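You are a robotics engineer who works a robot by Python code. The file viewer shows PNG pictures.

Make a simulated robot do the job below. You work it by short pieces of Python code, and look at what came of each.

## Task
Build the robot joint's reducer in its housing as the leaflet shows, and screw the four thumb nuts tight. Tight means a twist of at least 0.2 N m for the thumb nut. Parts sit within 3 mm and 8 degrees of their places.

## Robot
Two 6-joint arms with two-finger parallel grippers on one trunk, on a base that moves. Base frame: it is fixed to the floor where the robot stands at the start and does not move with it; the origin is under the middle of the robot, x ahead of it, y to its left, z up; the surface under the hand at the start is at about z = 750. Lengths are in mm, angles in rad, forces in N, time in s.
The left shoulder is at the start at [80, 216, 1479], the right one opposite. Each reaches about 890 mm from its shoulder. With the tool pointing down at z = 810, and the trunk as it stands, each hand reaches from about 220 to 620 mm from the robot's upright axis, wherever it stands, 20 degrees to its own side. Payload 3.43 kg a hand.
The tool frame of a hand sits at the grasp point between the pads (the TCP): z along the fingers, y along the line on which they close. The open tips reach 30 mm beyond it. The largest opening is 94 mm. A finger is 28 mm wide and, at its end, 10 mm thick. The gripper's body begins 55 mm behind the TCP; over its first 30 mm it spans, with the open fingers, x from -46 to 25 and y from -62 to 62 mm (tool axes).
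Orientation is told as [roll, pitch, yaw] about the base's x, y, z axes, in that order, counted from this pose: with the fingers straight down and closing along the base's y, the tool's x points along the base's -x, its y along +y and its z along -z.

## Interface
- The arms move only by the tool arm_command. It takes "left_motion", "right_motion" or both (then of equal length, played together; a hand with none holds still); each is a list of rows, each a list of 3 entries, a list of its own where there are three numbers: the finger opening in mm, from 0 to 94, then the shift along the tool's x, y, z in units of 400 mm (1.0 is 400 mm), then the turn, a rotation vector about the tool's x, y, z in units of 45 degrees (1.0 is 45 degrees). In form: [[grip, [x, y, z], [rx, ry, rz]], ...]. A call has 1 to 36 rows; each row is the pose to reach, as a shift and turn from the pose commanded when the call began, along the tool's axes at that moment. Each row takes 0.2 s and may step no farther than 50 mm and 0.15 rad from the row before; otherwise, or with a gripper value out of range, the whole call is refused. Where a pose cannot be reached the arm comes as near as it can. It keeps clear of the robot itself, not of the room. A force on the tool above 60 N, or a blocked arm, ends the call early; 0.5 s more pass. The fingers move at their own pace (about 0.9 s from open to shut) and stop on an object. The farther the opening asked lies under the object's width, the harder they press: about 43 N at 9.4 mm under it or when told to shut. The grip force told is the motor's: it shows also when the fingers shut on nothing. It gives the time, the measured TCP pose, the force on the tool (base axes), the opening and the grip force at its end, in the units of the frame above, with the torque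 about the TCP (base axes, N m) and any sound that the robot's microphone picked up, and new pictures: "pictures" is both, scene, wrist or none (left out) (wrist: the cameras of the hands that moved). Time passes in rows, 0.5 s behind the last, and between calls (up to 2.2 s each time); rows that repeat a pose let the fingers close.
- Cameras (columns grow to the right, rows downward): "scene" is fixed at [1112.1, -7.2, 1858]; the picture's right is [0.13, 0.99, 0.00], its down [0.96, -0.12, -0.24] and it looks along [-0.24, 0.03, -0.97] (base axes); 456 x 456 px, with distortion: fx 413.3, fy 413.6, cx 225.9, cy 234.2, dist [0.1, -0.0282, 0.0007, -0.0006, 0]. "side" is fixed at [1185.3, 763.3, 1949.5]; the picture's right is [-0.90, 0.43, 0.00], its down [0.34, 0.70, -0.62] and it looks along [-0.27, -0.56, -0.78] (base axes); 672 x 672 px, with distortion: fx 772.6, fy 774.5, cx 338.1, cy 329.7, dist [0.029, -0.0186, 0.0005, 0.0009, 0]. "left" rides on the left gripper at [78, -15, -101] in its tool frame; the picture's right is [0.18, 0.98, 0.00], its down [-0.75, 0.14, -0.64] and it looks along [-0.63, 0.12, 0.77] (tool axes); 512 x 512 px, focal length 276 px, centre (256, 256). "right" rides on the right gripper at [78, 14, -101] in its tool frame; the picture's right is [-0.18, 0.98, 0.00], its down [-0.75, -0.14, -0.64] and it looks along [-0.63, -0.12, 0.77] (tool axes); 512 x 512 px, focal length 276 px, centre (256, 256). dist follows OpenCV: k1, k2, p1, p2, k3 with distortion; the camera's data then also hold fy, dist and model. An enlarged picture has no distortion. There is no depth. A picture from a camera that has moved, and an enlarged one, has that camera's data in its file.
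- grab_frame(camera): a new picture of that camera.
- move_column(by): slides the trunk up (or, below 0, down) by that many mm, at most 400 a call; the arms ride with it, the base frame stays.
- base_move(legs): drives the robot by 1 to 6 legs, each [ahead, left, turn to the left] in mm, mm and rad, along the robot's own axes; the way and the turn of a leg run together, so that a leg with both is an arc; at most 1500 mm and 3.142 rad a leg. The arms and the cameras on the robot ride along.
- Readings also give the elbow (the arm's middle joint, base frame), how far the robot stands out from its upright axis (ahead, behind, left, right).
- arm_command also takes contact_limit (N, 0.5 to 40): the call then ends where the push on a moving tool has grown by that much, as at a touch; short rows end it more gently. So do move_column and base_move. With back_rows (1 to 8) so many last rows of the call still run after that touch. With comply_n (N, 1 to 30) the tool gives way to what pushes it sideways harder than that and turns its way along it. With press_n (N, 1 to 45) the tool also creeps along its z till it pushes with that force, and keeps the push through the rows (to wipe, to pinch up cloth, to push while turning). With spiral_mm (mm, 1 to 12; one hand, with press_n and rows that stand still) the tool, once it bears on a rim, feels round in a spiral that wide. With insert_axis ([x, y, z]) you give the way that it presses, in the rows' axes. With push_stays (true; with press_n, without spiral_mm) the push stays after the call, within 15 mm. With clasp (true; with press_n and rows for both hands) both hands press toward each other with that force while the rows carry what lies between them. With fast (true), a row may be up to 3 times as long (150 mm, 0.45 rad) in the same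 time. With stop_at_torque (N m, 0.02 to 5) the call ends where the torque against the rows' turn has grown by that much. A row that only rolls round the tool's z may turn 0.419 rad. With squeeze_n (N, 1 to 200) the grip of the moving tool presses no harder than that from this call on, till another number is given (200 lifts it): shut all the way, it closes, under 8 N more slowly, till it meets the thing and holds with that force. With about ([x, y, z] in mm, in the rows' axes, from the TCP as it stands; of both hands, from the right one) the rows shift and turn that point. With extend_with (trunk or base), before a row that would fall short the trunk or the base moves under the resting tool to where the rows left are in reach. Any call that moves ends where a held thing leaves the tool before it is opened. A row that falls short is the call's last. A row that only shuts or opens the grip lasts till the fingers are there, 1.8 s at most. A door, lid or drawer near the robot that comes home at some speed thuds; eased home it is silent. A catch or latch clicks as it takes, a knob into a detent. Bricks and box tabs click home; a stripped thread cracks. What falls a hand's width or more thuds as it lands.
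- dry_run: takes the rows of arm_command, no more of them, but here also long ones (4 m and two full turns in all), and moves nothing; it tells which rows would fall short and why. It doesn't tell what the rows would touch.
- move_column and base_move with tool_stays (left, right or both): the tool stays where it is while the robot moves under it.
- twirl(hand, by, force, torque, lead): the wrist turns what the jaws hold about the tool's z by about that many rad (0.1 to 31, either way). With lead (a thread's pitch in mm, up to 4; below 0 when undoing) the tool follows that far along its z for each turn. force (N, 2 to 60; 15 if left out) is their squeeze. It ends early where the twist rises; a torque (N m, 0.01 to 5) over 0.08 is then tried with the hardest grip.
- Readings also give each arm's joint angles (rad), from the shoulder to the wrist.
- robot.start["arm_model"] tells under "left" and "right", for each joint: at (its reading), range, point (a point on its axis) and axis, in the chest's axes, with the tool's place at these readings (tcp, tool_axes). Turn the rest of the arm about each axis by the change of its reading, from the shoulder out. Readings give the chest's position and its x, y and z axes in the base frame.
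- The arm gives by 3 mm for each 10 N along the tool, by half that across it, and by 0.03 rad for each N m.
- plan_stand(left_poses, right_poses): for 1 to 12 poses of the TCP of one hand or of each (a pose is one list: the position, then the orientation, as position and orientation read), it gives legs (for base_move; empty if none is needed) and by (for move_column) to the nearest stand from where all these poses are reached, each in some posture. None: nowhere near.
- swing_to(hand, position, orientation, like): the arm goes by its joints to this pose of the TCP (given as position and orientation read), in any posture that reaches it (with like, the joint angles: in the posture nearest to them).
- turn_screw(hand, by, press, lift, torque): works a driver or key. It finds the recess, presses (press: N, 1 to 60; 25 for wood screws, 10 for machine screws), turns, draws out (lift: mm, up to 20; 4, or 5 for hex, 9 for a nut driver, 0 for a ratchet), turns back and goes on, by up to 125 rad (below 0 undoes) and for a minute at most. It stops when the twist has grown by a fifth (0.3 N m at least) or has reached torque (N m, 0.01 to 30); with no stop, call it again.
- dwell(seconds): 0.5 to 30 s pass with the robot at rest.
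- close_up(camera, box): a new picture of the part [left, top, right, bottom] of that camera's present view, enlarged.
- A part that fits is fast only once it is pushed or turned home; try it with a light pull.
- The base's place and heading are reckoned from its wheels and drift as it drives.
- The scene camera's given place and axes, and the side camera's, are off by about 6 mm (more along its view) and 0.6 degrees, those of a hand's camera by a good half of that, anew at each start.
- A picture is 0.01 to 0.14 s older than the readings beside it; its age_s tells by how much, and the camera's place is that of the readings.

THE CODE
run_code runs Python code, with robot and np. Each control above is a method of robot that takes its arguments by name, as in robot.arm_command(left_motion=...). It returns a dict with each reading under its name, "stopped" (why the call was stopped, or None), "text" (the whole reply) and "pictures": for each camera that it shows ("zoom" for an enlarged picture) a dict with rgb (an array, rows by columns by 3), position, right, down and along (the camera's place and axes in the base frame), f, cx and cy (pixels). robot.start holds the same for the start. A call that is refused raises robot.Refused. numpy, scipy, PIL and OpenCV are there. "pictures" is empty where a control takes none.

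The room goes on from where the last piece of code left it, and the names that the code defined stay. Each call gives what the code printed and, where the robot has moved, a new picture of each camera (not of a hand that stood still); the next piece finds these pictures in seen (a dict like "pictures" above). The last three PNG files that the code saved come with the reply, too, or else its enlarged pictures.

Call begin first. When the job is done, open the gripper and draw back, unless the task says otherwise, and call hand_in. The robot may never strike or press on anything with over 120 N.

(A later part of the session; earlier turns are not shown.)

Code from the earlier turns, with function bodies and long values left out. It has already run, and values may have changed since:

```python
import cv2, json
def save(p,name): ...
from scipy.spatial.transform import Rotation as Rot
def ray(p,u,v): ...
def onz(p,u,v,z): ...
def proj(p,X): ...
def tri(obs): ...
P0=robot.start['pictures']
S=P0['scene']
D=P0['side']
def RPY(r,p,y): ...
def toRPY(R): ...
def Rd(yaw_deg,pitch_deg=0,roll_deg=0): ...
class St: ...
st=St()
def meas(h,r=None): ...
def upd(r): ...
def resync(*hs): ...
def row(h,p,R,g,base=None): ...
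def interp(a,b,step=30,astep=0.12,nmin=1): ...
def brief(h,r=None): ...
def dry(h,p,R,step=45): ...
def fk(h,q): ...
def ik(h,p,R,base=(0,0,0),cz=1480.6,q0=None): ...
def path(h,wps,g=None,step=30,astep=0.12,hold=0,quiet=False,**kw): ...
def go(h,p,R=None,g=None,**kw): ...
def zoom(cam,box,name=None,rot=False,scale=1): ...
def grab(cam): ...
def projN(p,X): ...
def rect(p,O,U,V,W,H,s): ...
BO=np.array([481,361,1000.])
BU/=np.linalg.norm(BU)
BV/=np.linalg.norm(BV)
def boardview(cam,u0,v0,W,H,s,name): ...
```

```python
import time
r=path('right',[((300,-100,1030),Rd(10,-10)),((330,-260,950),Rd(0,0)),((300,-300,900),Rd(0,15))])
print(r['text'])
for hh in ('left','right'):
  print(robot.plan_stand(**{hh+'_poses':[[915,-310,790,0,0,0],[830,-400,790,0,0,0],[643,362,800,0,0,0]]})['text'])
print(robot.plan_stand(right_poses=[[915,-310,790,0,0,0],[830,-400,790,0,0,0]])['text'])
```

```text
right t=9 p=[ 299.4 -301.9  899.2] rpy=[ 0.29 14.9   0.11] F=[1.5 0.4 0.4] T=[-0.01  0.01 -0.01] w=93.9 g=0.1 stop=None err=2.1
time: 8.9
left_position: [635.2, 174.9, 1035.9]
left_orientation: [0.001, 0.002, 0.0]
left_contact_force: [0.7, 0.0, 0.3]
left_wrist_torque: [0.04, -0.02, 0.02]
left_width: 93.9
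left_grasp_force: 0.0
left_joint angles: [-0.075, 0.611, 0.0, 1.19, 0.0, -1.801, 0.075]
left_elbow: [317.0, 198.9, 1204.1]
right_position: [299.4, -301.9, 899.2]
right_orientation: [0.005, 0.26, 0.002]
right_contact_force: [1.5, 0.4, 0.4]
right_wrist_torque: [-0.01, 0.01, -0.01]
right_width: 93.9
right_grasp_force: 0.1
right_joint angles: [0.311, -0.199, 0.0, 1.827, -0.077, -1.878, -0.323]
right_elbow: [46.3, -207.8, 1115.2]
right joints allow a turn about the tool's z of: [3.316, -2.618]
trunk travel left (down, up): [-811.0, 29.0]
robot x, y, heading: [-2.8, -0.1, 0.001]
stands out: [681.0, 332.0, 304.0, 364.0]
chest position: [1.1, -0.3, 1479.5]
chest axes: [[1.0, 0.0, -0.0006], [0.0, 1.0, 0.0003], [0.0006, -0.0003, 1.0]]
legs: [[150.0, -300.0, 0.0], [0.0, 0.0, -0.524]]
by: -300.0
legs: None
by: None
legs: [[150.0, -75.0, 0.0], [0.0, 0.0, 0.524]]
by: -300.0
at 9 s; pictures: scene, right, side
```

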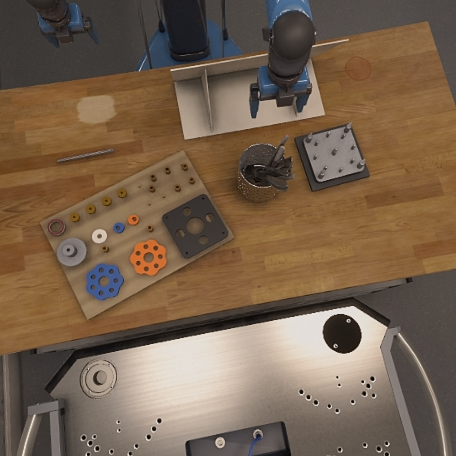

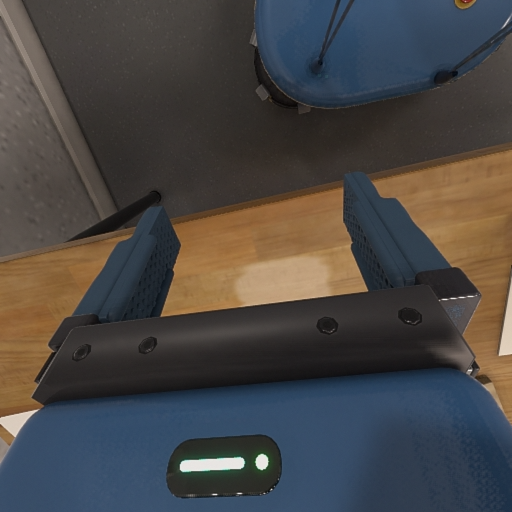

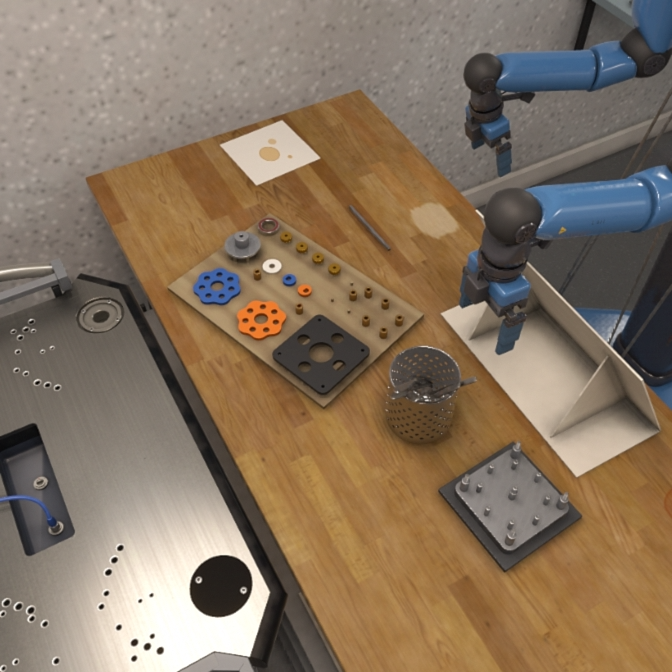

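```python
pa=seen['right']
r=path('right',[((300,-330,900),Rd(0,0)),((260,-400,900),Rd(95,0))])
pb=grab('right'); save(np.ascontiguousarray(pb['rgb'][::-1,::-1]),'a.png')
r=path('right',[((260,-400,900),Rd(95,-35))])
pc=grab('right'); save(np.ascontiguousarray(pc['rgb'][::-1,::-1]),'b.png')
print(onz(pa,320,68,230),onz(pa,443,78,230),onz(pa,340,107,200),onz(pa,0,260,745),onz(pa,511,146,745),onz(pa,157,197,0))
```

```text
right t=11 p=[ 288.3 -347.4  896.2] rpy=[ 0.46 -0.11 24.35] F=[-0.6 -0.7 -0.1] T=[ 0.02 -0.02  0.01] w=93.9 g=0.0 stop=None err=59.9
right t=11 p=[ 288.5 -347.3  896.2] rpy=[ 0.23 -0.17 24.47] F=[-0.6 -0.3 -0.1] T=[0.   0.04 0.01] w=93.9 g=0.0 stop=None err=60.0
[ 145.77 -148.45  230.  ] [219.01 133.61 230.  ] [235.89 -99.68 200.  ] [ 329.64 -613.27  745.  ] [301.38 -78.86 745.  ] [ 410.41 -739.08    0.  ]
at 11 s; pictures: scene, right, side, a.png, b.png
```

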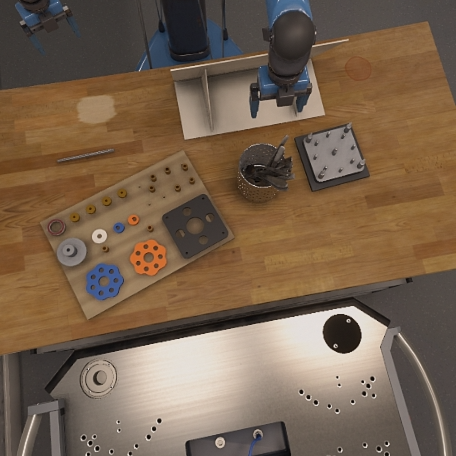

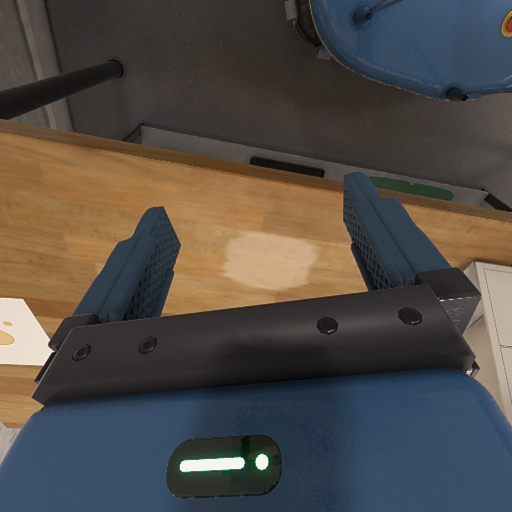

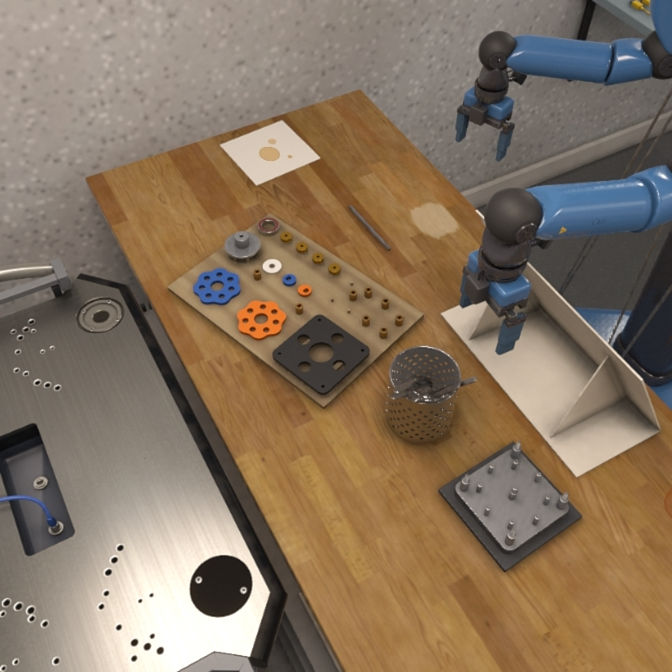

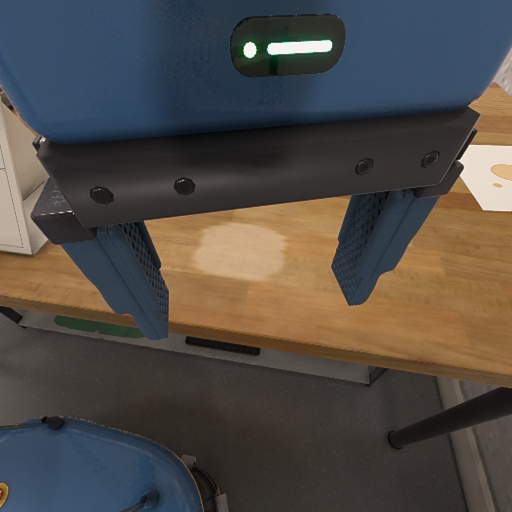

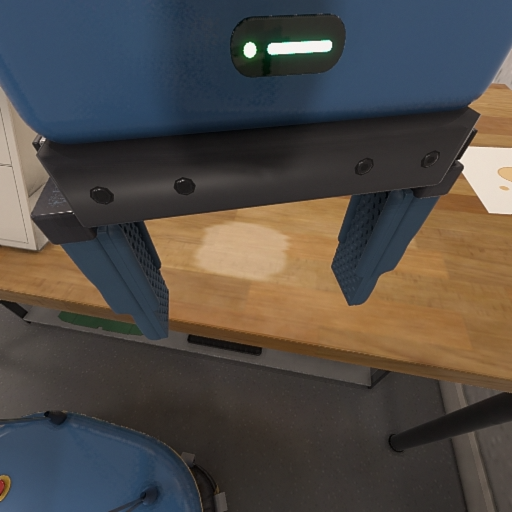

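```python
print(r['text']); resync('right')
print(dry('right',(260,-400,900),Rd(95,0))['text'])
print(dry('right',(400,-400,950),Rd(120,0))['text'])
pb=seen['right']
print('strutR',tri([(pa,320,68),(pb,363,15)]),'strutC',tri([(pa,443,78),(pb,453,92)]),'leg',tri([(pa,157,197),(pb,116,70)]))
print('shelf',onz(pb,141,125,100),onz(pb,141,125,300),onz(pb,485,190,100),onz(pb,485,190,300))
zoom('right',[256,0,512,256],'a.png');
```

```text
time: 10.8
left_position: [634.9, 175.1, 1036.1]
left_orientation: [0.001, 0.002, 0.0]
left_contact_force: [0.2, 0.5, 0.2]
left_wrist_torque: [0.04, 0.0, 0.01]
left_width: 93.9
left_grasp_force: 0.1
left_joint angles: [-0.075, 0.611, 0.0, 1.19, 0.0, -1.801, 0.075]
left_elbow: [317.0, 198.9, 1204.1]
right_position: [288.5, -347.3, 896.2]
right_orientation: [0.004, -0.003, 0.427]
right_contact_force: [-0.6, -0.3, -0.1]
right_wrist_torque: [0.0, 0.04, 0.01]
right_width: 93.9
right_grasp_force: 0.0
right_joint angles: [0.567, -0.3, 0.0, 1.925, 0.005, -1.63, -0.991]
right_elbow: [19.6, -176.2, 1122.2]
right hand out of reach, approached as far as the arm can: row 1 (row 1: the arm would meet the robot's body; short by 0.0 mm and 0.105 rad)
right joints allow a turn about the tool's z of: [3.84, -1.92]
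trunk travel left (down, up): [-811.0, 29.0]
robot x, y, heading: [-2.8, -0.1, 0.001]
stands out: [681.0, 332.0, 304.0, 410.0]
chest position: [-0.7, -0.1, 1479.2]
chest axes: [[1.0, 0.0, -0.0003], [0.0, 1.0, 0.0], [0.0003, 0.0, 1.0]]
right hand would fall short: row 1, 2, 3, 4, 5, 6, 7, 8, 9 (row 1: the arm would meet the robot's body; short by 7.0 mm and 0.14 rad; the last pose is in reach with the trunk moved by -100.0 mm; with extend_with the robot looks for a place from which the rows are in reach)
every row is in reach
strutR (array([ 142.89, -146.01,  219.41]), [1.6, 1.6]) strutC (array([218.71, 138.44, 220.95]), [0.03, 0.03]) leg (array([ 419.65, -760.55,  -44.84]), [2.43, 2.43])
shelf [ 520.27 -644.7   100.  ] [ 451.55 -583.08  300.  ] [454.4  536.53 100.  ] [400.35 335.09 300.  ]
at 11 s; pictures: scene, side, a.png
```

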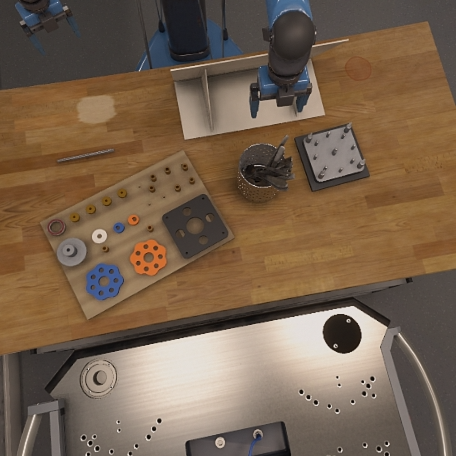

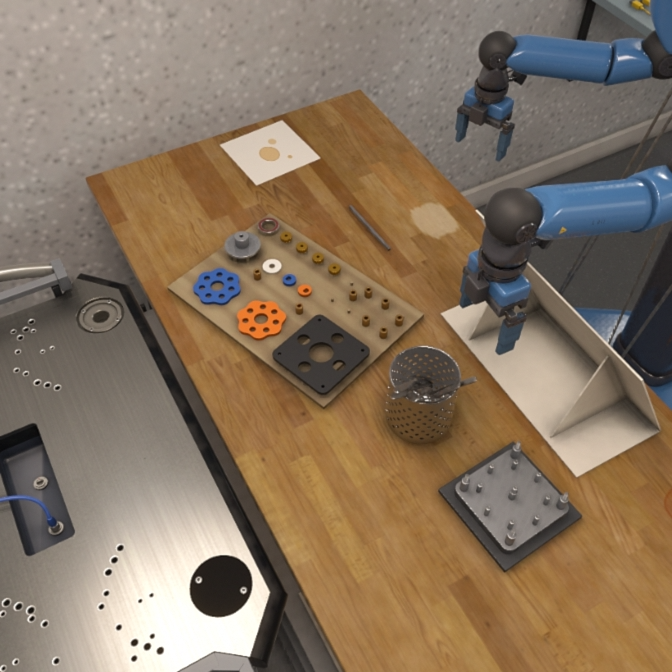

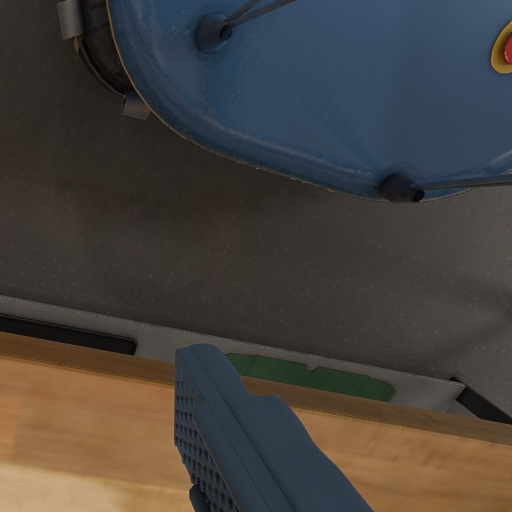

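```python
def path(h,wps,g=None,step=30,astep=0.12,hold=0,quiet=False,**kw):
    if g is not None: st.grip[h]=g
    ps=[];cur=st.cmd[h]
    for p,R in wps:
        nx=(np.array(p,float),cur[1] if R is None else R); ps+=interp(cur,nx,step,astep); cur=nx
    ps+=[ps[-1]]*hold
    while ps:
        ch,ps=ps[:36],ps[36:]
        r=upd(robot.arm_command(**{h+'_motion':[row(h,a,b,st.grip[h]) for a,b in ch]},**kw))
        st.cmd[h]=ch[-1]
        short=[l for l in r['text'].split('\n') if 'out of reach' in l]
        if short: print(short); r['short']=True
        if r['stopped'] or short:
            resync(h); break
    e=np.linalg.norm(meas(h)[0]-st.cmd[h][0])
    if not quiet or r['stopped'] or e>4: print(brief(h),'err=%.1f'%e)
    for l in r['text'].split('\n'):
        if l.startswith('sound') or 'heard' in l or 'microphone' in l: print(l)
    return r
r=go('right',(420,-420,900),Rd(120,0))
pc=grab('right'); save(np.ascontiguousarray(pc['rgb'][::-1,::-1]),'a.png')
print(dry('right',(400,-370,900),Rd(120,-30))['text'])
r=go('right',(400,-370,900),Rd(120,-30))
pd=grab('right'); save(np.ascontiguousarray(pd['rgb'][::-1,::-1]),'b.png')
```

```text
right t=14 p=[ 418.7 -419.9  902.7] rpy=[  0.46   0.06 119.69] F=[ 0.5  0.9 -1.3] T=[-0.01  0.03  0.02] w=93.9 g=0.1 stop=None err=3.0
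every row is in reach
right t=16 p=[ 399.9 -371.   900.8] rpy=[  0.46 -30.08 119.69] F=[-0.5 -0.3  0.1] T=[-0.01  0.01  0.03] w=93.9 g=0.0 stop=None err=1.3
at 15 s; pictures: scene, right, side, a.png, b.png
```

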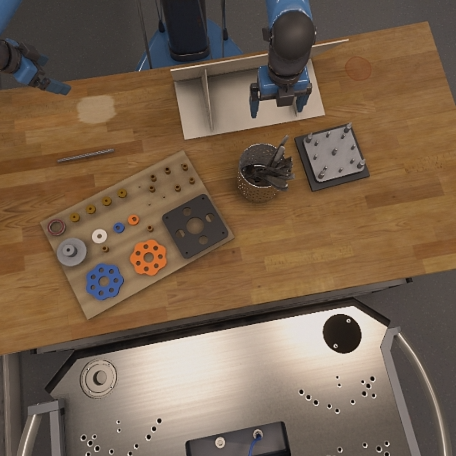

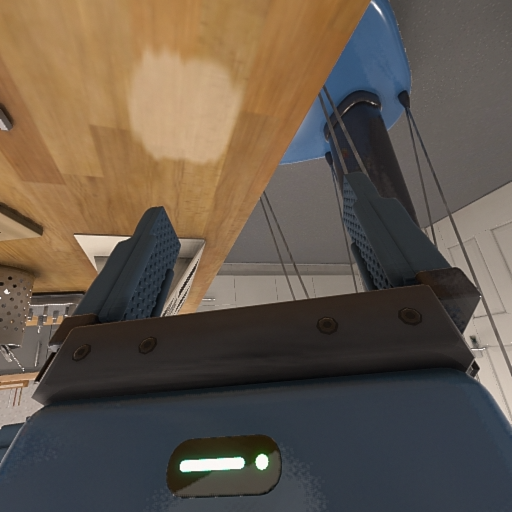

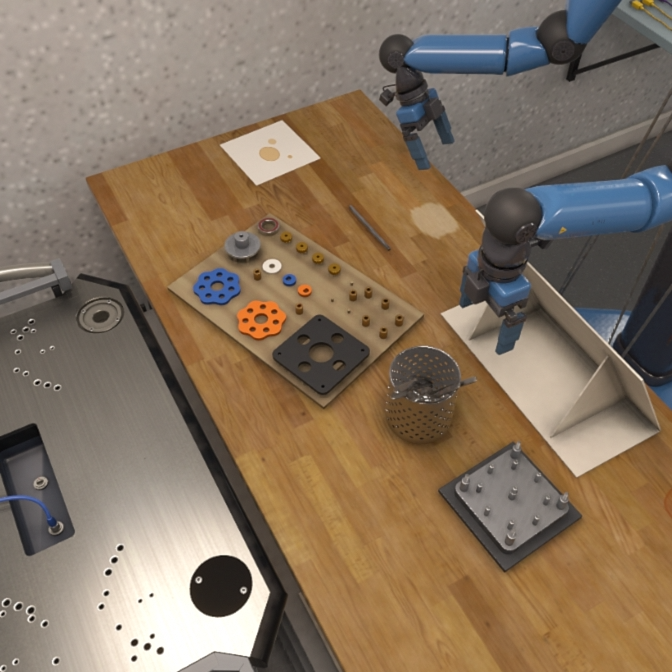

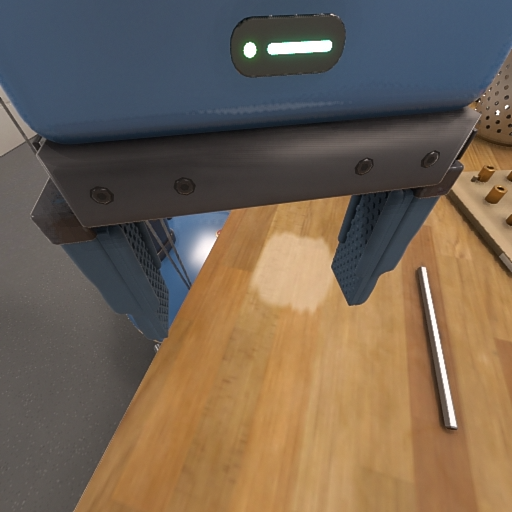

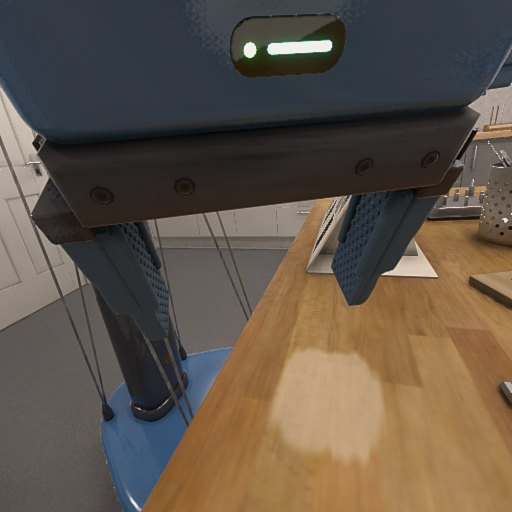

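```python
z1=zoom('scene',[120,0,260,140],'a.png',scale=2)
z2=zoom('side',[560,120,672,330],'b.png')
z3=zoom('right',[230,60,512,342],'c.png',scale=2)
```

```text
at 15 s; pictures: a.png, b.png, c.png
```

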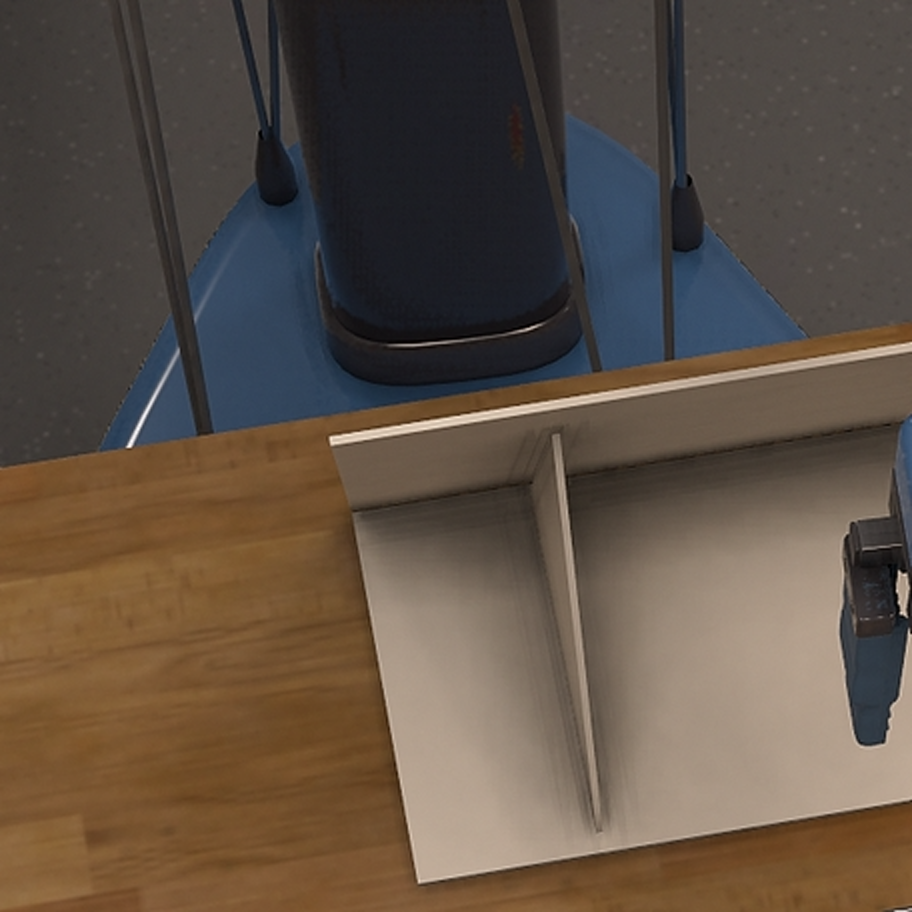

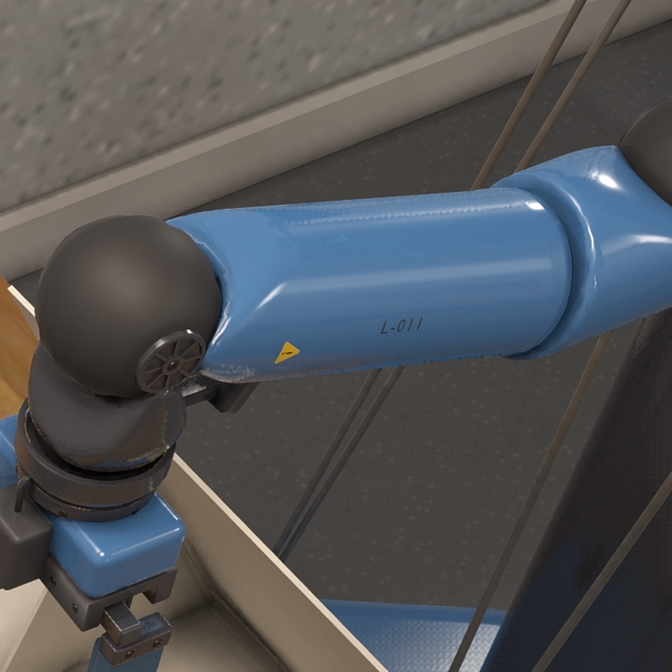

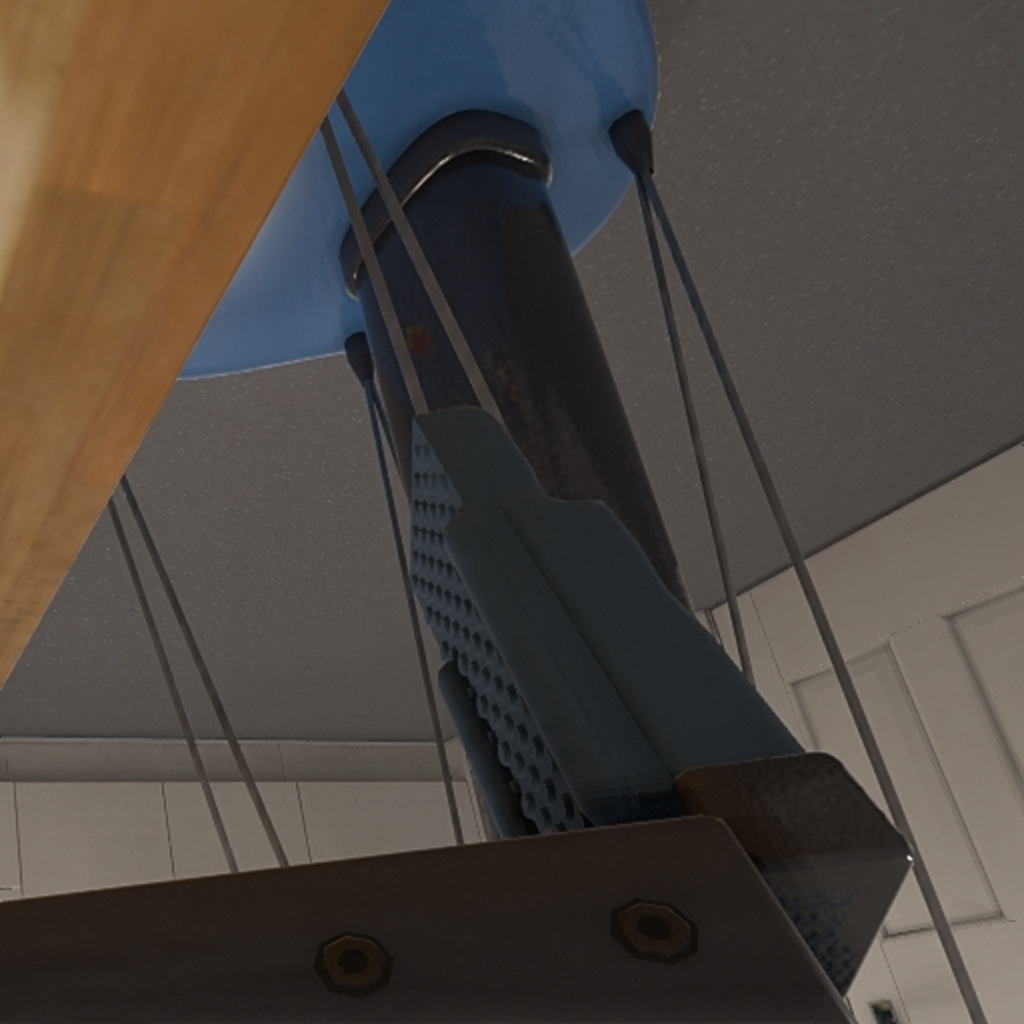

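```python
def plane(p,a,b):
    o,d1=ray(p,*a);_,d2=ray(p,*b);n=np.cross(d1,d2);n/=np.linalg.norm(n);return n,n@o
def atz(pls,z):
    A=np.array([n[:2] for n,d in pls]);b=np.array([d-n[2]*z for n,d in pls]);return np.linalg.lstsq(A,b,rcond=None)[0]
h=lambda a:(a[0]/2,a[1]/2)
Lr=[(plane(z1,h((596,370)),h((512,0))),'Lin'),(plane(z1,h((668,355)),h((660,0))),'Lout')]
Lc=[plane(z3,h((112,503)),h((235,870))),plane(z3,h((124,478)),h((283,862)))]
Rr=[plane(z1,h((200,430)),h((115,0))),plane(z1,h((207,430)),h((137,0)))]
Rc=[plane(z3,h((326,123)),h((421,410))),plane(z3,h((342,97)),h((494,412)))]
for z in (220,750,1000,1300):
    print(z,'L',[atz([a[0],b],z) for a in Lr for b in Lc],'R',[atz([a,b],z) for a in Rr for b in Rc])
print('edge',onz(pd,372,0,745),onz(pd,230,250,745),onz(z1,0,232,745),onz(z1,456,161,745))
```

```text
220 L [array([233.02, 105.77]), array([237.43, 106.11]), array([239.15,  95.87]), array([245.06,  95.26])] R [array([ 166.7 , -173.28]), array([ 181.7 , -171.97]), array([ 169.51, -175.84]), array([ 185.78, -174.9 ])]
750 L [array([164.28,  41.68]), array([137.01,  39.55]), array([125.77, 103.84]), array([ 89.15, 107.67])] R [array([ 101.72, -152.08]), array([  42.32, -157.29]), array([  92.04, -143.28]), array([  27.95, -146.97])]
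1000 L [array([131.86,  11.45]), array([89.65,  8.16]), array([ 72.29, 107.6 ]), array([ 15.6 , 113.52])] R [array([  71.07, -142.08]), array([ -23.43, -150.37]), array([  55.5 , -127.93]), array([ -46.5, -133.8])]
1300 L [array([ 92.95, -24.83]), array([ 32.81, -29.52]), array([  8.11, 112.11]), array([-72.66, 120.54])] R [array([  34.29, -130.07]), array([-102.32, -142.06]), array([  11.65, -109.5 ]), array([-135.84, -117.99])]
edge [ 319.53 -412.72  745.  ] [295.84   3.3  745.  ] [ 308.24 -228.52  745.  ] [286.   203.18 745.  ]
at 15 s; pictures: none, as the robot has not moved
```

```python
print('wall',onz(pa,0,12,0),onz(pa,100,218,0),onz(pa,118,210,0))
Dd=P0['side']
print('skirt',onz(Dd,470,205,0),onz(Dd,640,140,0))
for (u,v) in [(575,78),(615,15),(660,52)]:
    o,d=ray(Dd,u,v)
    print([o+d*(y-o[1])/d[1] for y in (-650,-850)])
r=go('left',(635,175,1100),Rd(0))
r=path('right',[((440,-400,950),Rd(120,0)),((470,-300,1000),Rd(0,0)),((440,-216,1010),Rd(0,0))])
def chest(r=None):
    r=r or st.r
    return np.array(r['chest position'],float),np.array(r['chest axes'],float).T
def jwps(h,q1,n=30):
    q0=np.array(st.r[h+'_joint angles']);c,C=chest()
    out=[]
    for i in range(1,n+1):
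        a,b,_=fk(h,q0+(np.array(q1)-q0)*i/n);U,_,V=np.linalg.svd(C@b);out.append((c+C@a,U@V))
    return out
w=jwps('right',[0,0.02,0,2.45,0,0.7,0],30)
print(w[-1]); print(robot.dry_run(right_motion=[row('right',a,b,94) for a,b in w])['text'])
```

```text
wall [ -197.84 -1023.3      0.  ] [ 451.27 -990.45    0.  ] [ 432.84 -906.6     0.  ]
skirt [-187.02 -960.33   -0.  ] [-995.8  -989.65    0.  ]
[array([-222.79, -650.  ,  705.42]), array([-422.05, -850.  ,  529.36])]
[array([-301.71, -650.  ,  869.55]), array([-512.14, -850.  ,  716.72])]
[array([-518.97, -650.  ,  703.64]), array([-760.15, -850.  ,  527.34])]
left t=16 p=[ 633.5  174.4 1098. ] rpy=[0.06 0.11 0.  ] F=[0.6 0.  0.3] T=[ 0.01  0.   -0.03] w=93.9 g=0.0 stop=None err=2.6
right t=22 p=[ 440.8 -217.6 1008.9] rpy=[-0.34  0.23 -0.17] F=[ 0.  -0.4  0. ] T=[ 0.01 -0.01  0.  ] w=93.9 g=0.1 stop=None err=2.1
(array([ 343.63, -215.26, 1548.36]), array([[ 1.  , -0.  , -0.03],
       [ 0.  ,  1.  ,  0.  ],
       [ 0.03, -0.  ,  1.  ]]))
right hand would fall short: row 30 (row 30: joint 3 at its end (1 is at the shoulder); short by 26.0 mm and 5.969 rad; another posture of the arm reaches the last pose; with extend_with the robot looks for a place from which the rows are in reach)
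at 22 s; pictures: scene, right, left, side
```

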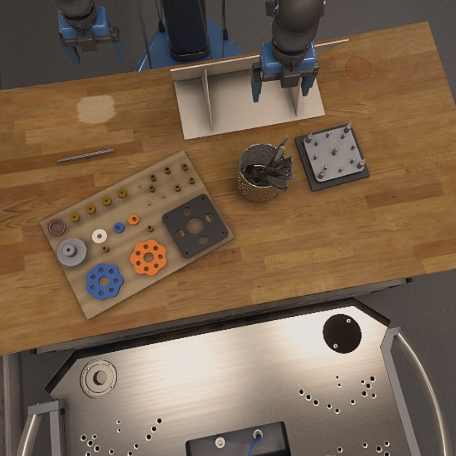

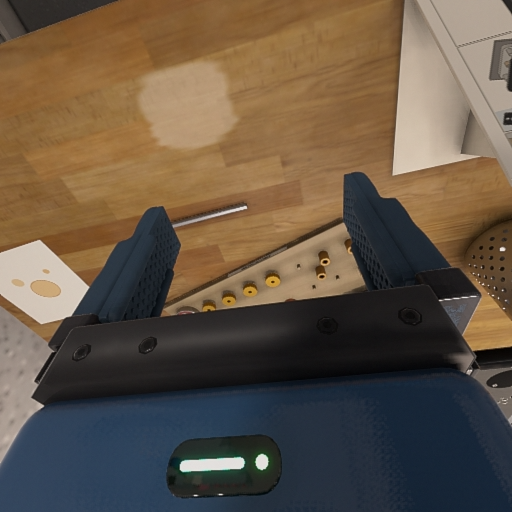

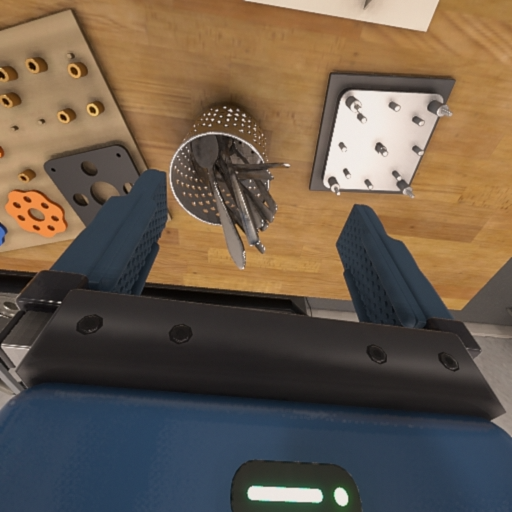

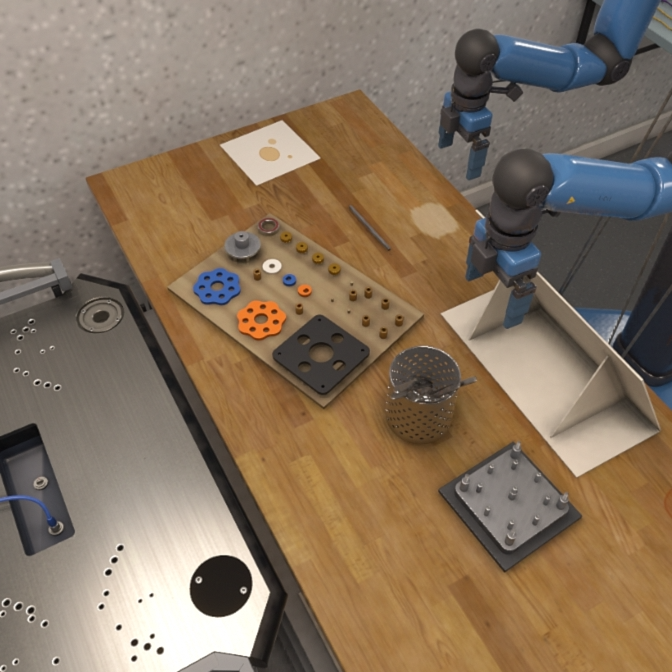

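```python
r=path('right',w[:15],step=48,astep=0.14)
r=path('right',w[15:],step=48,astep=0.14)
print(st.r['right_joint angles'],st.r['stands out'])
r=go('left',(660,350,1060),Rd(0))
p=grab('left');c=proj(p,(643,362,770));print(c)
zoom('left',[c[0]-85,c[1]-85,c[0]+85,c[1]+85],'a.png',rot=True,scale=2);
```

```text
right t=26 p=[ 612.2 -220.7 1289.4] rpy=[-163.01  -89.5   162.61] F=[ 0.1  0.3 -0.2] T=[ 0.02 -0.04  0.  ] w=93.9 g=0.0 stop=None err=7.1
right t=29 p=[ 346.3 -216.6 1548.3] rpy=[-179.91    1.49  179.91] F=[ 0.3  0.3 -0.4] T=[0.01 0.02 0.03] w=93.9 g=0.1 stop=None err=3.0
[0.0, 0.021, 0.0, 2.449, -0.003, 0.698, 0.002] [680.0, 332.0, 304.0, 305.0]
left t=31 p=[ 661.3  350.9 1058.4] rpy=[-0.06  0.17  0.  ] F=[0.4 0.1 0.2] T=[ 0.   -0.01 -0.02] w=93.9 g=0.0 stop=None err=2.2
[267.63  91.64]
at 31 s; pictures: scene, right, left, side, a.png
```

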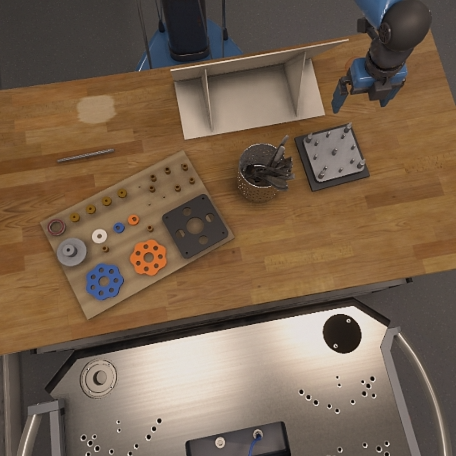

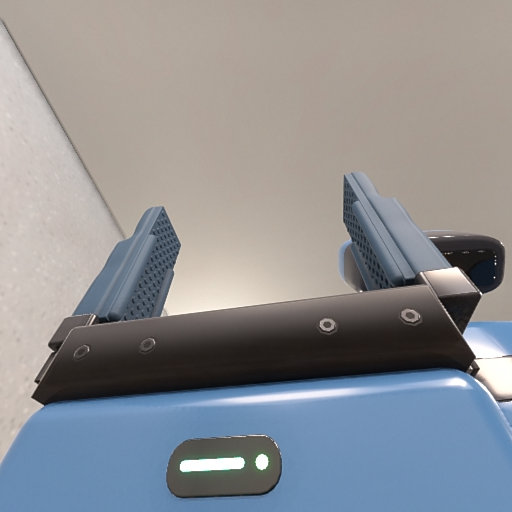

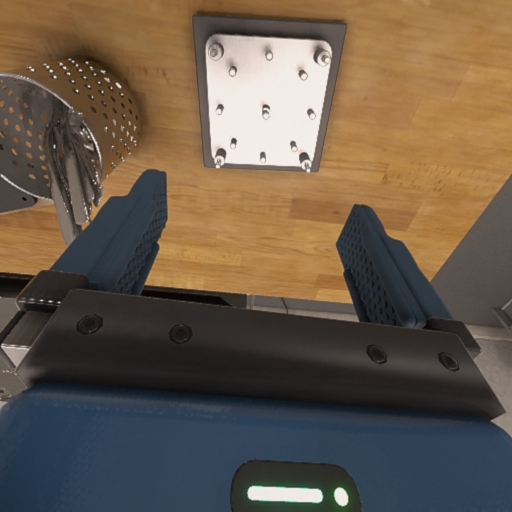

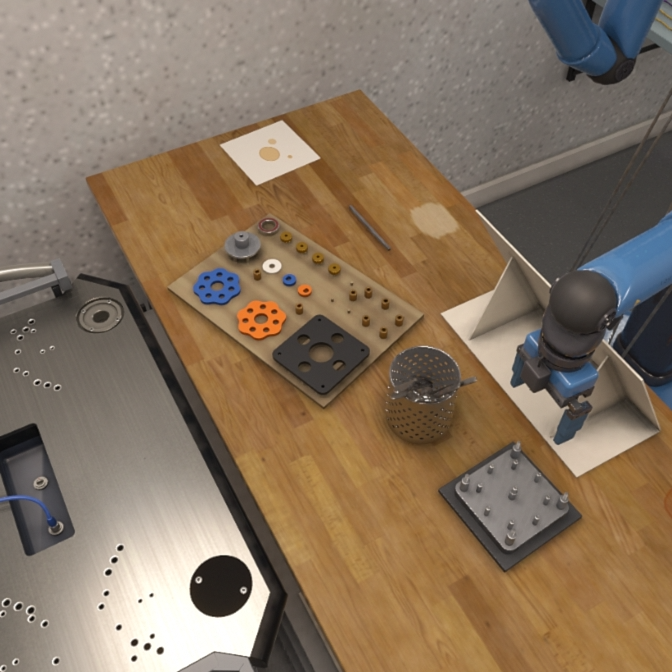

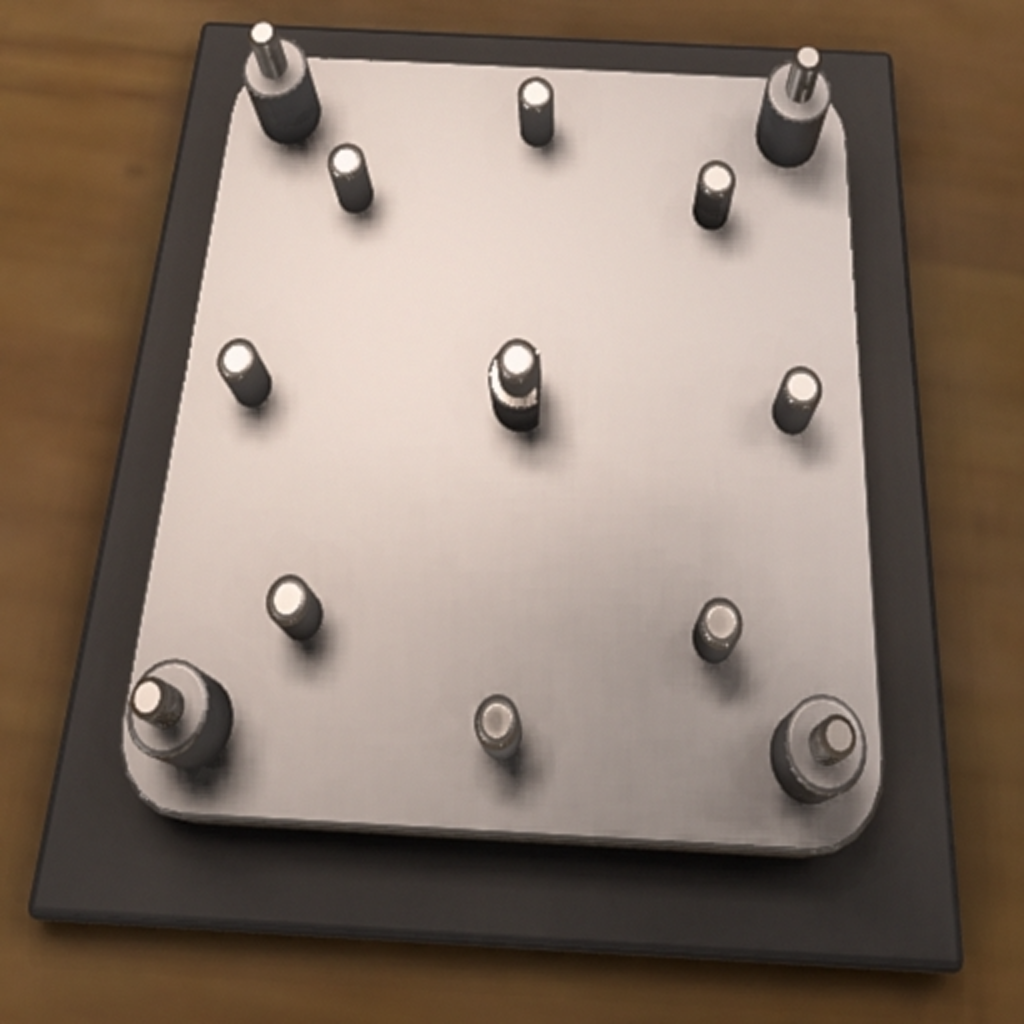

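```python
zs=zoom('scene',[225,125,305,205],'a.png',scale=1.5)
zd=zoom('side',[375,335,487,447],'b.png')
```

```text
at 31 s; pictures: a.png, b.png
```

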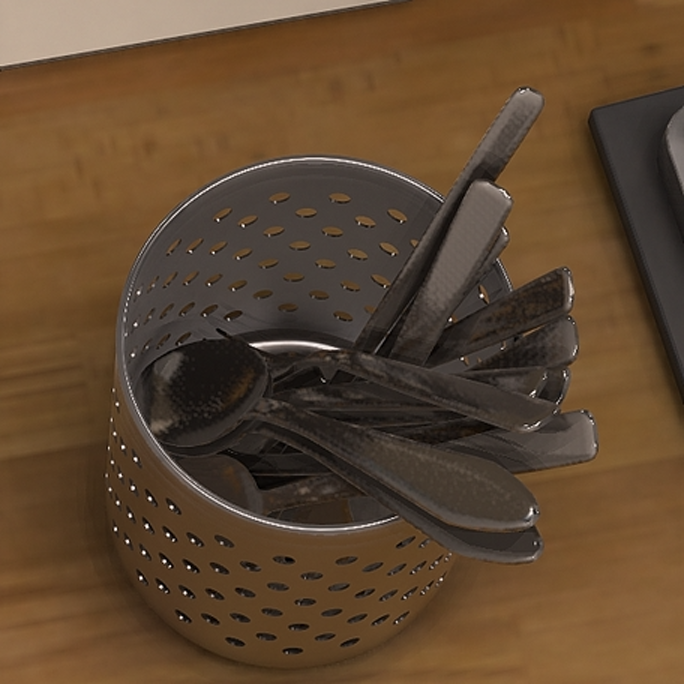

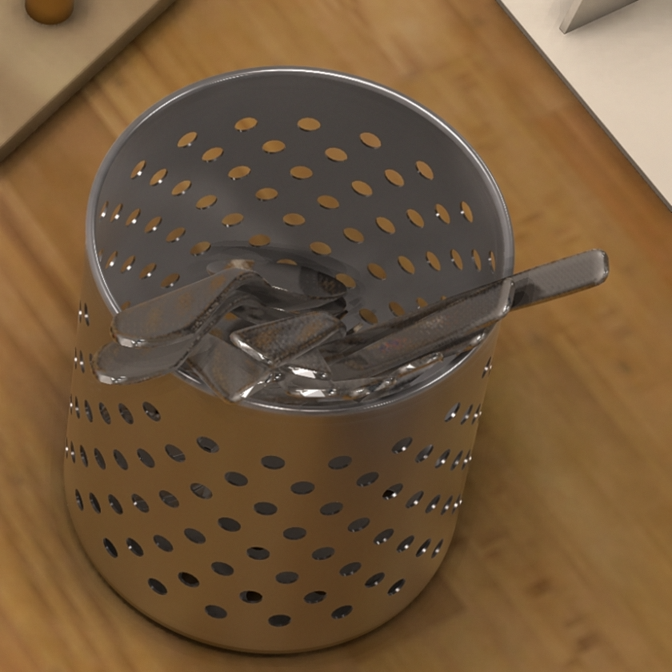

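```python
print(tri([(zs,530/1.5,90/1.5),(zd,605,265)]),tri([(zs,535/1.5,515/1.5),(zd,118,330)]),tri([(zs,315/1.5,343/1.5),(zd,300,240)]),tri([(zs,595/1.5,435/1.5),(zd,235,395)]))
print({n:onz(S,u,v,765).round() for n,(u,v) in dict(blue=(104,282),orange=(148,257),hub=(72,252),brg=(57,227),cover=(196,226),wash=(99,236),camB=(119,228),camO=(133,219),nut1=(75,217),nut4=(122,193),sl1=(184,167),sl2=(191,181),sl7=(106,249),sl8=(150,229)).items()})
# obstacle cloud
ob=[]
for u in np.linspace(0,420,43):
    for v in np.linspace(0,290,30): ob.append(BO+u*BU+v*BV)
for u in (85,335):
    a=BO+u*BU+50*BV;b=BO+u*BU+290*BV;c=b+np.array([165,9,0])
    for s in np.linspace(0,1,20):
        for t in np.linspace(0,1,12): ob.append(a+(b+(c-b)*t-a)*s)
OB_board=np.array(ob)
OB_cup=np.array([[715+r_*np.cos(t),135+r_*np.sin(t),z] for t in np.linspace(0,6.28,30) for r_,z in [(62,760),(62,800),(62,840),(62,880),(30,880)]]+[[x,y,z] for x in np.linspace(660,790,10) for y in (160,180,200) for z in (900,925,950)])
def segd(P,a,b):
    d=b-a;t=np.clip((P-a)@d/(d@d),0,1);return np.linalg.norm(P-a-t[:,None]*d,axis=1).min()
def clear(pts,p,R):
    O=np.r_[OB_board,OB_cup]
    caps=[(pts[1],pts[3],65),(pts[3],pts[5],52),(pts[5],p-R[:,2]*110,55),(p-R[:,2]*75-R[:,1]*45,p-R[:,2]*75+R[:,1]*45,42),(p+R@[78,-15,-105],p+R@[78,-15,-130],35),(p+R@[0,50,-50],p+R@[0,50,20],18),(p+R@[0,-50,-50],p+R@[0,-50,20],18)]
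    ds=[segd(O,a,b)-r for a,b,r in caps]
    return np.round(ds).astype(int),int(pts[3][2]-60-745)
def test(base,cz,p,yaw):
    R=Rd(yaw);b=(base[0],base[1],np.radians(base[2]))
    sh=np.array(b[:2])+Rot.from_euler('z',b[2]).as_matrix()[:2,:2]@[80,216]
    az=np.arctan2(p[1]-sh[1],p[0]-sh[0])
    q,e,pts=ik('left',p,R,b,cz,[az-b[2],0.6,0,1,0,-1.6,np.radians(yaw)-az])
    return 'e=%.1f'%e,q.round(2),clear(pts,np.array(p,float),R)
for base,cz in [((90,300,0),1380),((100,380,-30),1400),((110,450,-60),1420)]:
    print(base,cz)
    for p,y in [((643,362,790),0),((700,430,790),0),((590,300,790),0),((643,362,1050),0),((643,362,790),-60)]: print('  ',p,y,test(base,cz,p,y))
for base,cz in [((110,-330,-60),1250),((100,-400,-30),1200)]:
    print(base,cz)
    for p,y in [((915,-310,785),0),((830,-400,790),0),((800,-50,790),0),((620,-70,790),0),((620,-70,900),0),((700,-300,1050),0)]: print('  ',p,y,test(base,cz,p,y))
```

```text
(array([658.01, 204.06, 910.51]), [7.62, 7.62]) (array([796.74, 179.56, 934.79]), [8.07, 8.07]) (array([710.94, 136.62, 868.52]), [7.55, 7.55]) (array([771.87, 202.84, 920.69]), [9.48, 9.48])
{'blue': array([ 934., -307.,  765.]), 'orange': array([ 882., -188.,  765.]), 'hub': array([ 843., -386.,  765.]), 'brg': array([ 770., -422.,  765.]), 'cover': array([813., -52., 765.]), 'wash': array([ 808., -313.,  765.]), 'camB': array([ 793., -259.,  765.]), 'camO': array([ 772., -220.,  765.]), 'nut1': array([ 747., -374.,  765.]), 'nut4': array([ 694., -245.,  765.]), 'sl1': array([638., -67., 765.]), 'sl2': array([682., -52., 765.]), 'sl7': array([ 847., -297.,  765.]), 'sl8': array([ 806., -177.,  765.])}
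(90, 300, 0) 1380
   (643, 362, 790) 0 ('e=0.0', array([-0.31,  0.43,  0.  ,  1.02,  0.  , -1.46,  0.31]), (array([114,   7, 107,  81,  76, 169, 110]), 262))
   (700, 430, 790) 0 ('e=0.0', array([-0.16,  0.6 ,  0.  ,  0.74,  0.  , -1.34,  0.16]), (array([109,  70, 175, 146, 136, 257, 166]), 297))
   (590, 300, 790) 0 ('e=0.0', array([-0.47,  0.35,  0.  ,  1.16,  0.  , -1.51,  0.47]), (array([129, -35,  52,  54,   1,  89,  68]), 246))
   (643, 362, 1050) 0 ('e=46.6', array([-0.31,  0.47,  0.  ,  1.72,  0.  , -2.01,  0.31]), (array([107,  92, 173, 161, 141, 154, 121]), 268))
   (643, 362, 790) -60 ('e=0.0', array([-0.31,  0.43,  0.  ,  1.02,  0.  , -1.46, -0.73]), (array([114,   7, 107,  90, 113, 174,  89]), 262))
(100, 380, -30) 1400
   (643, 362, 790) 0 ('e=0.0', array([ 0.1 ,  0.14,  0.  ,  1.39, -0.  , -1.53,  0.42]), (array([121,  18, 107,  81,  76, 169, 110]), 241))
   (700, 430, 790) 0 ('e=0.0', array([ 0.3 ,  0.23,  0.  ,  1.26, -0.  , -1.49,  0.23]), (array([108,  69, 175, 146, 136, 257, 166]), 251))
   (590, 300, 790) 0 ('e=0.0', array([-0.1 ,  0.09,  0.  ,  1.44,  0.  , -1.54,  0.63]), (array([130, -32,  52,  54,   1,  89,  68]), 237))
   (643, 362, 1050) 0 ('e=58.2', array([ 0.1 ,  0.15,  0.  ,  2.1 , -0.  , -2.01,  0.42]), (array([118,  92, 173, 161, 141, 154, 121]), 242))
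   (643, 362, 790) -60 ('e=0.0', array([ 0.1 ,  0.14,  0.  ,  1.39, -0.  , -1.53, -0.62]), (array([121,  18, 107,  90, 113, 174,  89]), 241))
(110, 450, -60) 1420
   (643, 362, 790) 0 ('e=0.0', array([ 0.65, -0.05,  0.  ,  1.55, -0.  , -1.49,  0.39]), (array([120,  15, 107,  81,  76, 169, 110]), 251))
   (700, 430, 790) 0 ('e=0.0', array([ 0.89,  0.05,  0.  ,  1.43, -0.  , -1.48,  0.16]), (array([ 96,  57, 175, 146, 136, 257, 166]), 255))
   (590, 300, 790) 0 ('e=0.0', array([ 0.41, -0.1 ,  0.  ,  1.59, -0.  , -1.5 ,  0.64]), (array([133, -27,  52,  54,   1,  89,  68]), 250))
   (643, 362, 1050) 0 ('e=52.9', array([ 0.65, -0.06,  0.  ,  2.3 , -0.  , -2.01,  0.39]), (array([123,  97, 173, 161, 141, 154, 121]), 251))
   (643, 362, 790) -60 ('e=0.0', array([ 0.66, -0.05,  0.  ,  1.55, -0.  , -1.49, -0.65]), (array([120,  15, 107,  90, 113, 174,  89]), 251))
(110, -330, -60) 1250
   (915, -310, 785) 0 ('e=0.0', array([ 1.01,  0.69,  0.  ,  0.98, -0.  , -1.67,  0.03]), (array([183, 208, 371, 344, 379, 363, 454]), 189))
   (830, -400, 790) 0 ('e=0.0', array([ 0.83,  0.45,  0.  ,  1.41, -0.  , -1.86,  0.22]), (array([200, 225, 422, 400, 410, 418, 516]), 134))
   (800, -50, 790) 0 ('e=0.0', array([ 1.53,  0.5 ,  0.  ,  1.33, -0.  , -1.83, -0.48]), (array([ 79,  87,  88,  61, 104,  80, 170]), 144))
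   (620, -70, 790) 0 ('e=2.3', array([ 1.71,  0.05,  0.  ,  1.97, -0.  , -2.01, -0.66]), (array([138,  39,  67,  83,  46,  94, 163]), 85))
   (620, -70, 900) 0 ('e=62.4', array([ 1.71,  0.02,  0.  ,  2.25, -0.  , -2.01, -0.66]), (array([146,  38,  57,  83,  17, 102, 128]), 83))
   (700, -300, 1050) 0 ('e=140.9', array([ 1.02,  0.09,  0.  ,  2.52, -0.  , -2.01,  0.02]), (array([169, 182, 243, 267, 290, 263, 338]), 87))
(100, -400, -30) 1200
   (915, -310, 785) 0 ('e=0.0', array([ 0.43,  0.99,  0.  ,  0.56, -0.  , -1.55,  0.09]), (array([165, 196, 371, 344, 379, 363, 454]), 228))
   (830, -400, 790) 0 ('e=0.0', array([ 0.26,  0.68,  0.  ,  1.17, -0.  , -1.85,  0.26]), (array([181, 213, 422, 400, 410, 418, 516]), 137))
   (800, -50, 790) 0 ('e=0.0', array([ 0.89,  0.65,  0.  ,  1.24, -0.  , -1.88, -0.37]), (array([ 46,  59,  88,  61, 104,  80, 170]), 127))
   (620, -70, 790) 0 ('e=27.3', array([ 1.01,  0.12,  0.  ,  2.  , -0.  , -2.01, -0.49]), (array([100,  29,  55,  83,  46,  94, 163]), 39))
   (620, -70, 900) 0 ('e=86.2', array([ 1.01,  0.11,  0.  ,  2.26, -0.  , -2.01, -0.49]), (array([100,  17,  37,  83,  17, 102, 128]), 39))
   (700, -300, 1050) 0 ('e=155.7', array([ 0.41,  0.35,  0.  ,  2.32, -0.  , -2.01,  0.11]), (array([144, 157, 237, 267, 290, 263, 338]), 66))
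at 31 s; pictures: none, as the robot has not moved
```

```python
print('corners',onz(D,360,91,745),onz(D,86,179,745),onz(S,428,22,745))
res=[]
tg=[(643+dx,362+dy,z) for dx,dy in [(-50,-58),(58,-50),(50,58),(-58,50)] for z in (785,)]
import itertools
for hd,bx,by,cz in itertools.product((-15,-30,-45,-60),(60,95),(350,420,490,560),(1420,1460,1505)):
    m=999;ok=True
    for p in tg:
        e,q,(c,el)=test((bx,by,hd),cz,p,-30)
        if float(e[2:])>0.5 or q[3]<0.3: ok=False;break
        m=min(m,c[:2].min())
    if ok: res.append((m,hd,bx,by,cz))
res.sort(reverse=True)
for x in res[:40]: print(x)
```

```text
corners [ 365.7  -804.81  745.  ] [1105.55 -770.93  745.  ] [260.2  718.98 745.  ]
(np.int64(7), -60, 95, 490, 1505)
(np.int64(5), -45, 95, 560, 1420)
(np.int64(5), -45, 95, 420, 1505)
(np.int64(4), -60, 95, 560, 1460)
(np.int64(0), -45, 95, 490, 1460)
(np.int64(-1), -60, 95, 420, 1505)
(np.int64(-1), -60, 60, 420, 1505)
(np.int64(-3), -45, 95, 350, 1505)
(np.int64(-4), -60, 95, 560, 1420)
(np.int64(-6), -60, 60, 350, 1505)
(np.int64(-7), -60, 95, 350, 1505)
(np.int64(-9), -60, 95, 490, 1460)
(np.int64(-9), -60, 60, 560, 1420)
(np.int64(-10), -45, 95, 490, 1420)
(np.int64(-11), -60, 60, 490, 1460)
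(np.int64(-13), -45, 95, 420, 1460)
(np.int64(-13), -45, 60, 490, 1420)
(np.int64(-13), -45, 60, 420, 1460)
(np.int64(-16), -30, 95, 350, 1460)
(np.int64(-18), -30, 95, 420, 1420)
(np.int64(-19), -30, 60, 420, 1420)
(np.int64(-19), -60, 95, 420, 1460)
(np.int64(-19), -60, 60, 420, 1460)
(np.int64(-20), -45, 95, 350, 1460)
(np.int64(-20), -45, 60, 350, 1460)
(np.int64(-20), -60, 95, 490, 1420)
(np.int64(-23), -60, 95, 350, 1460)
(np.int64(-23), -60, 60, 350, 1460)
(np.int64(-24), -15, 95, 350, 1420)
(np.int64(-25), -60, 60, 490, 1420)
(np.int64(-26), -45, 95, 420, 1420)
(np.int64(-28), -45, 60, 420, 1420)
(np.int64(-31), -30, 60, 350, 1420)
(np.int64(-32), -30, 95, 350, 1420)
(np.int64(-35), -60, 95, 420, 1420)
(np.int64(-35), -60, 60, 420, 1420)
(np.int64(-36), -45, 95, 350, 1420)
(np.int64(-36), -45, 60, 350, 1420)
(np.int64(-37), -60, 95, 350, 1420)
(np.int64(-38), -60, 60, 350, 1420)
at 31 s; pictures: none, as the robot has not moved
```

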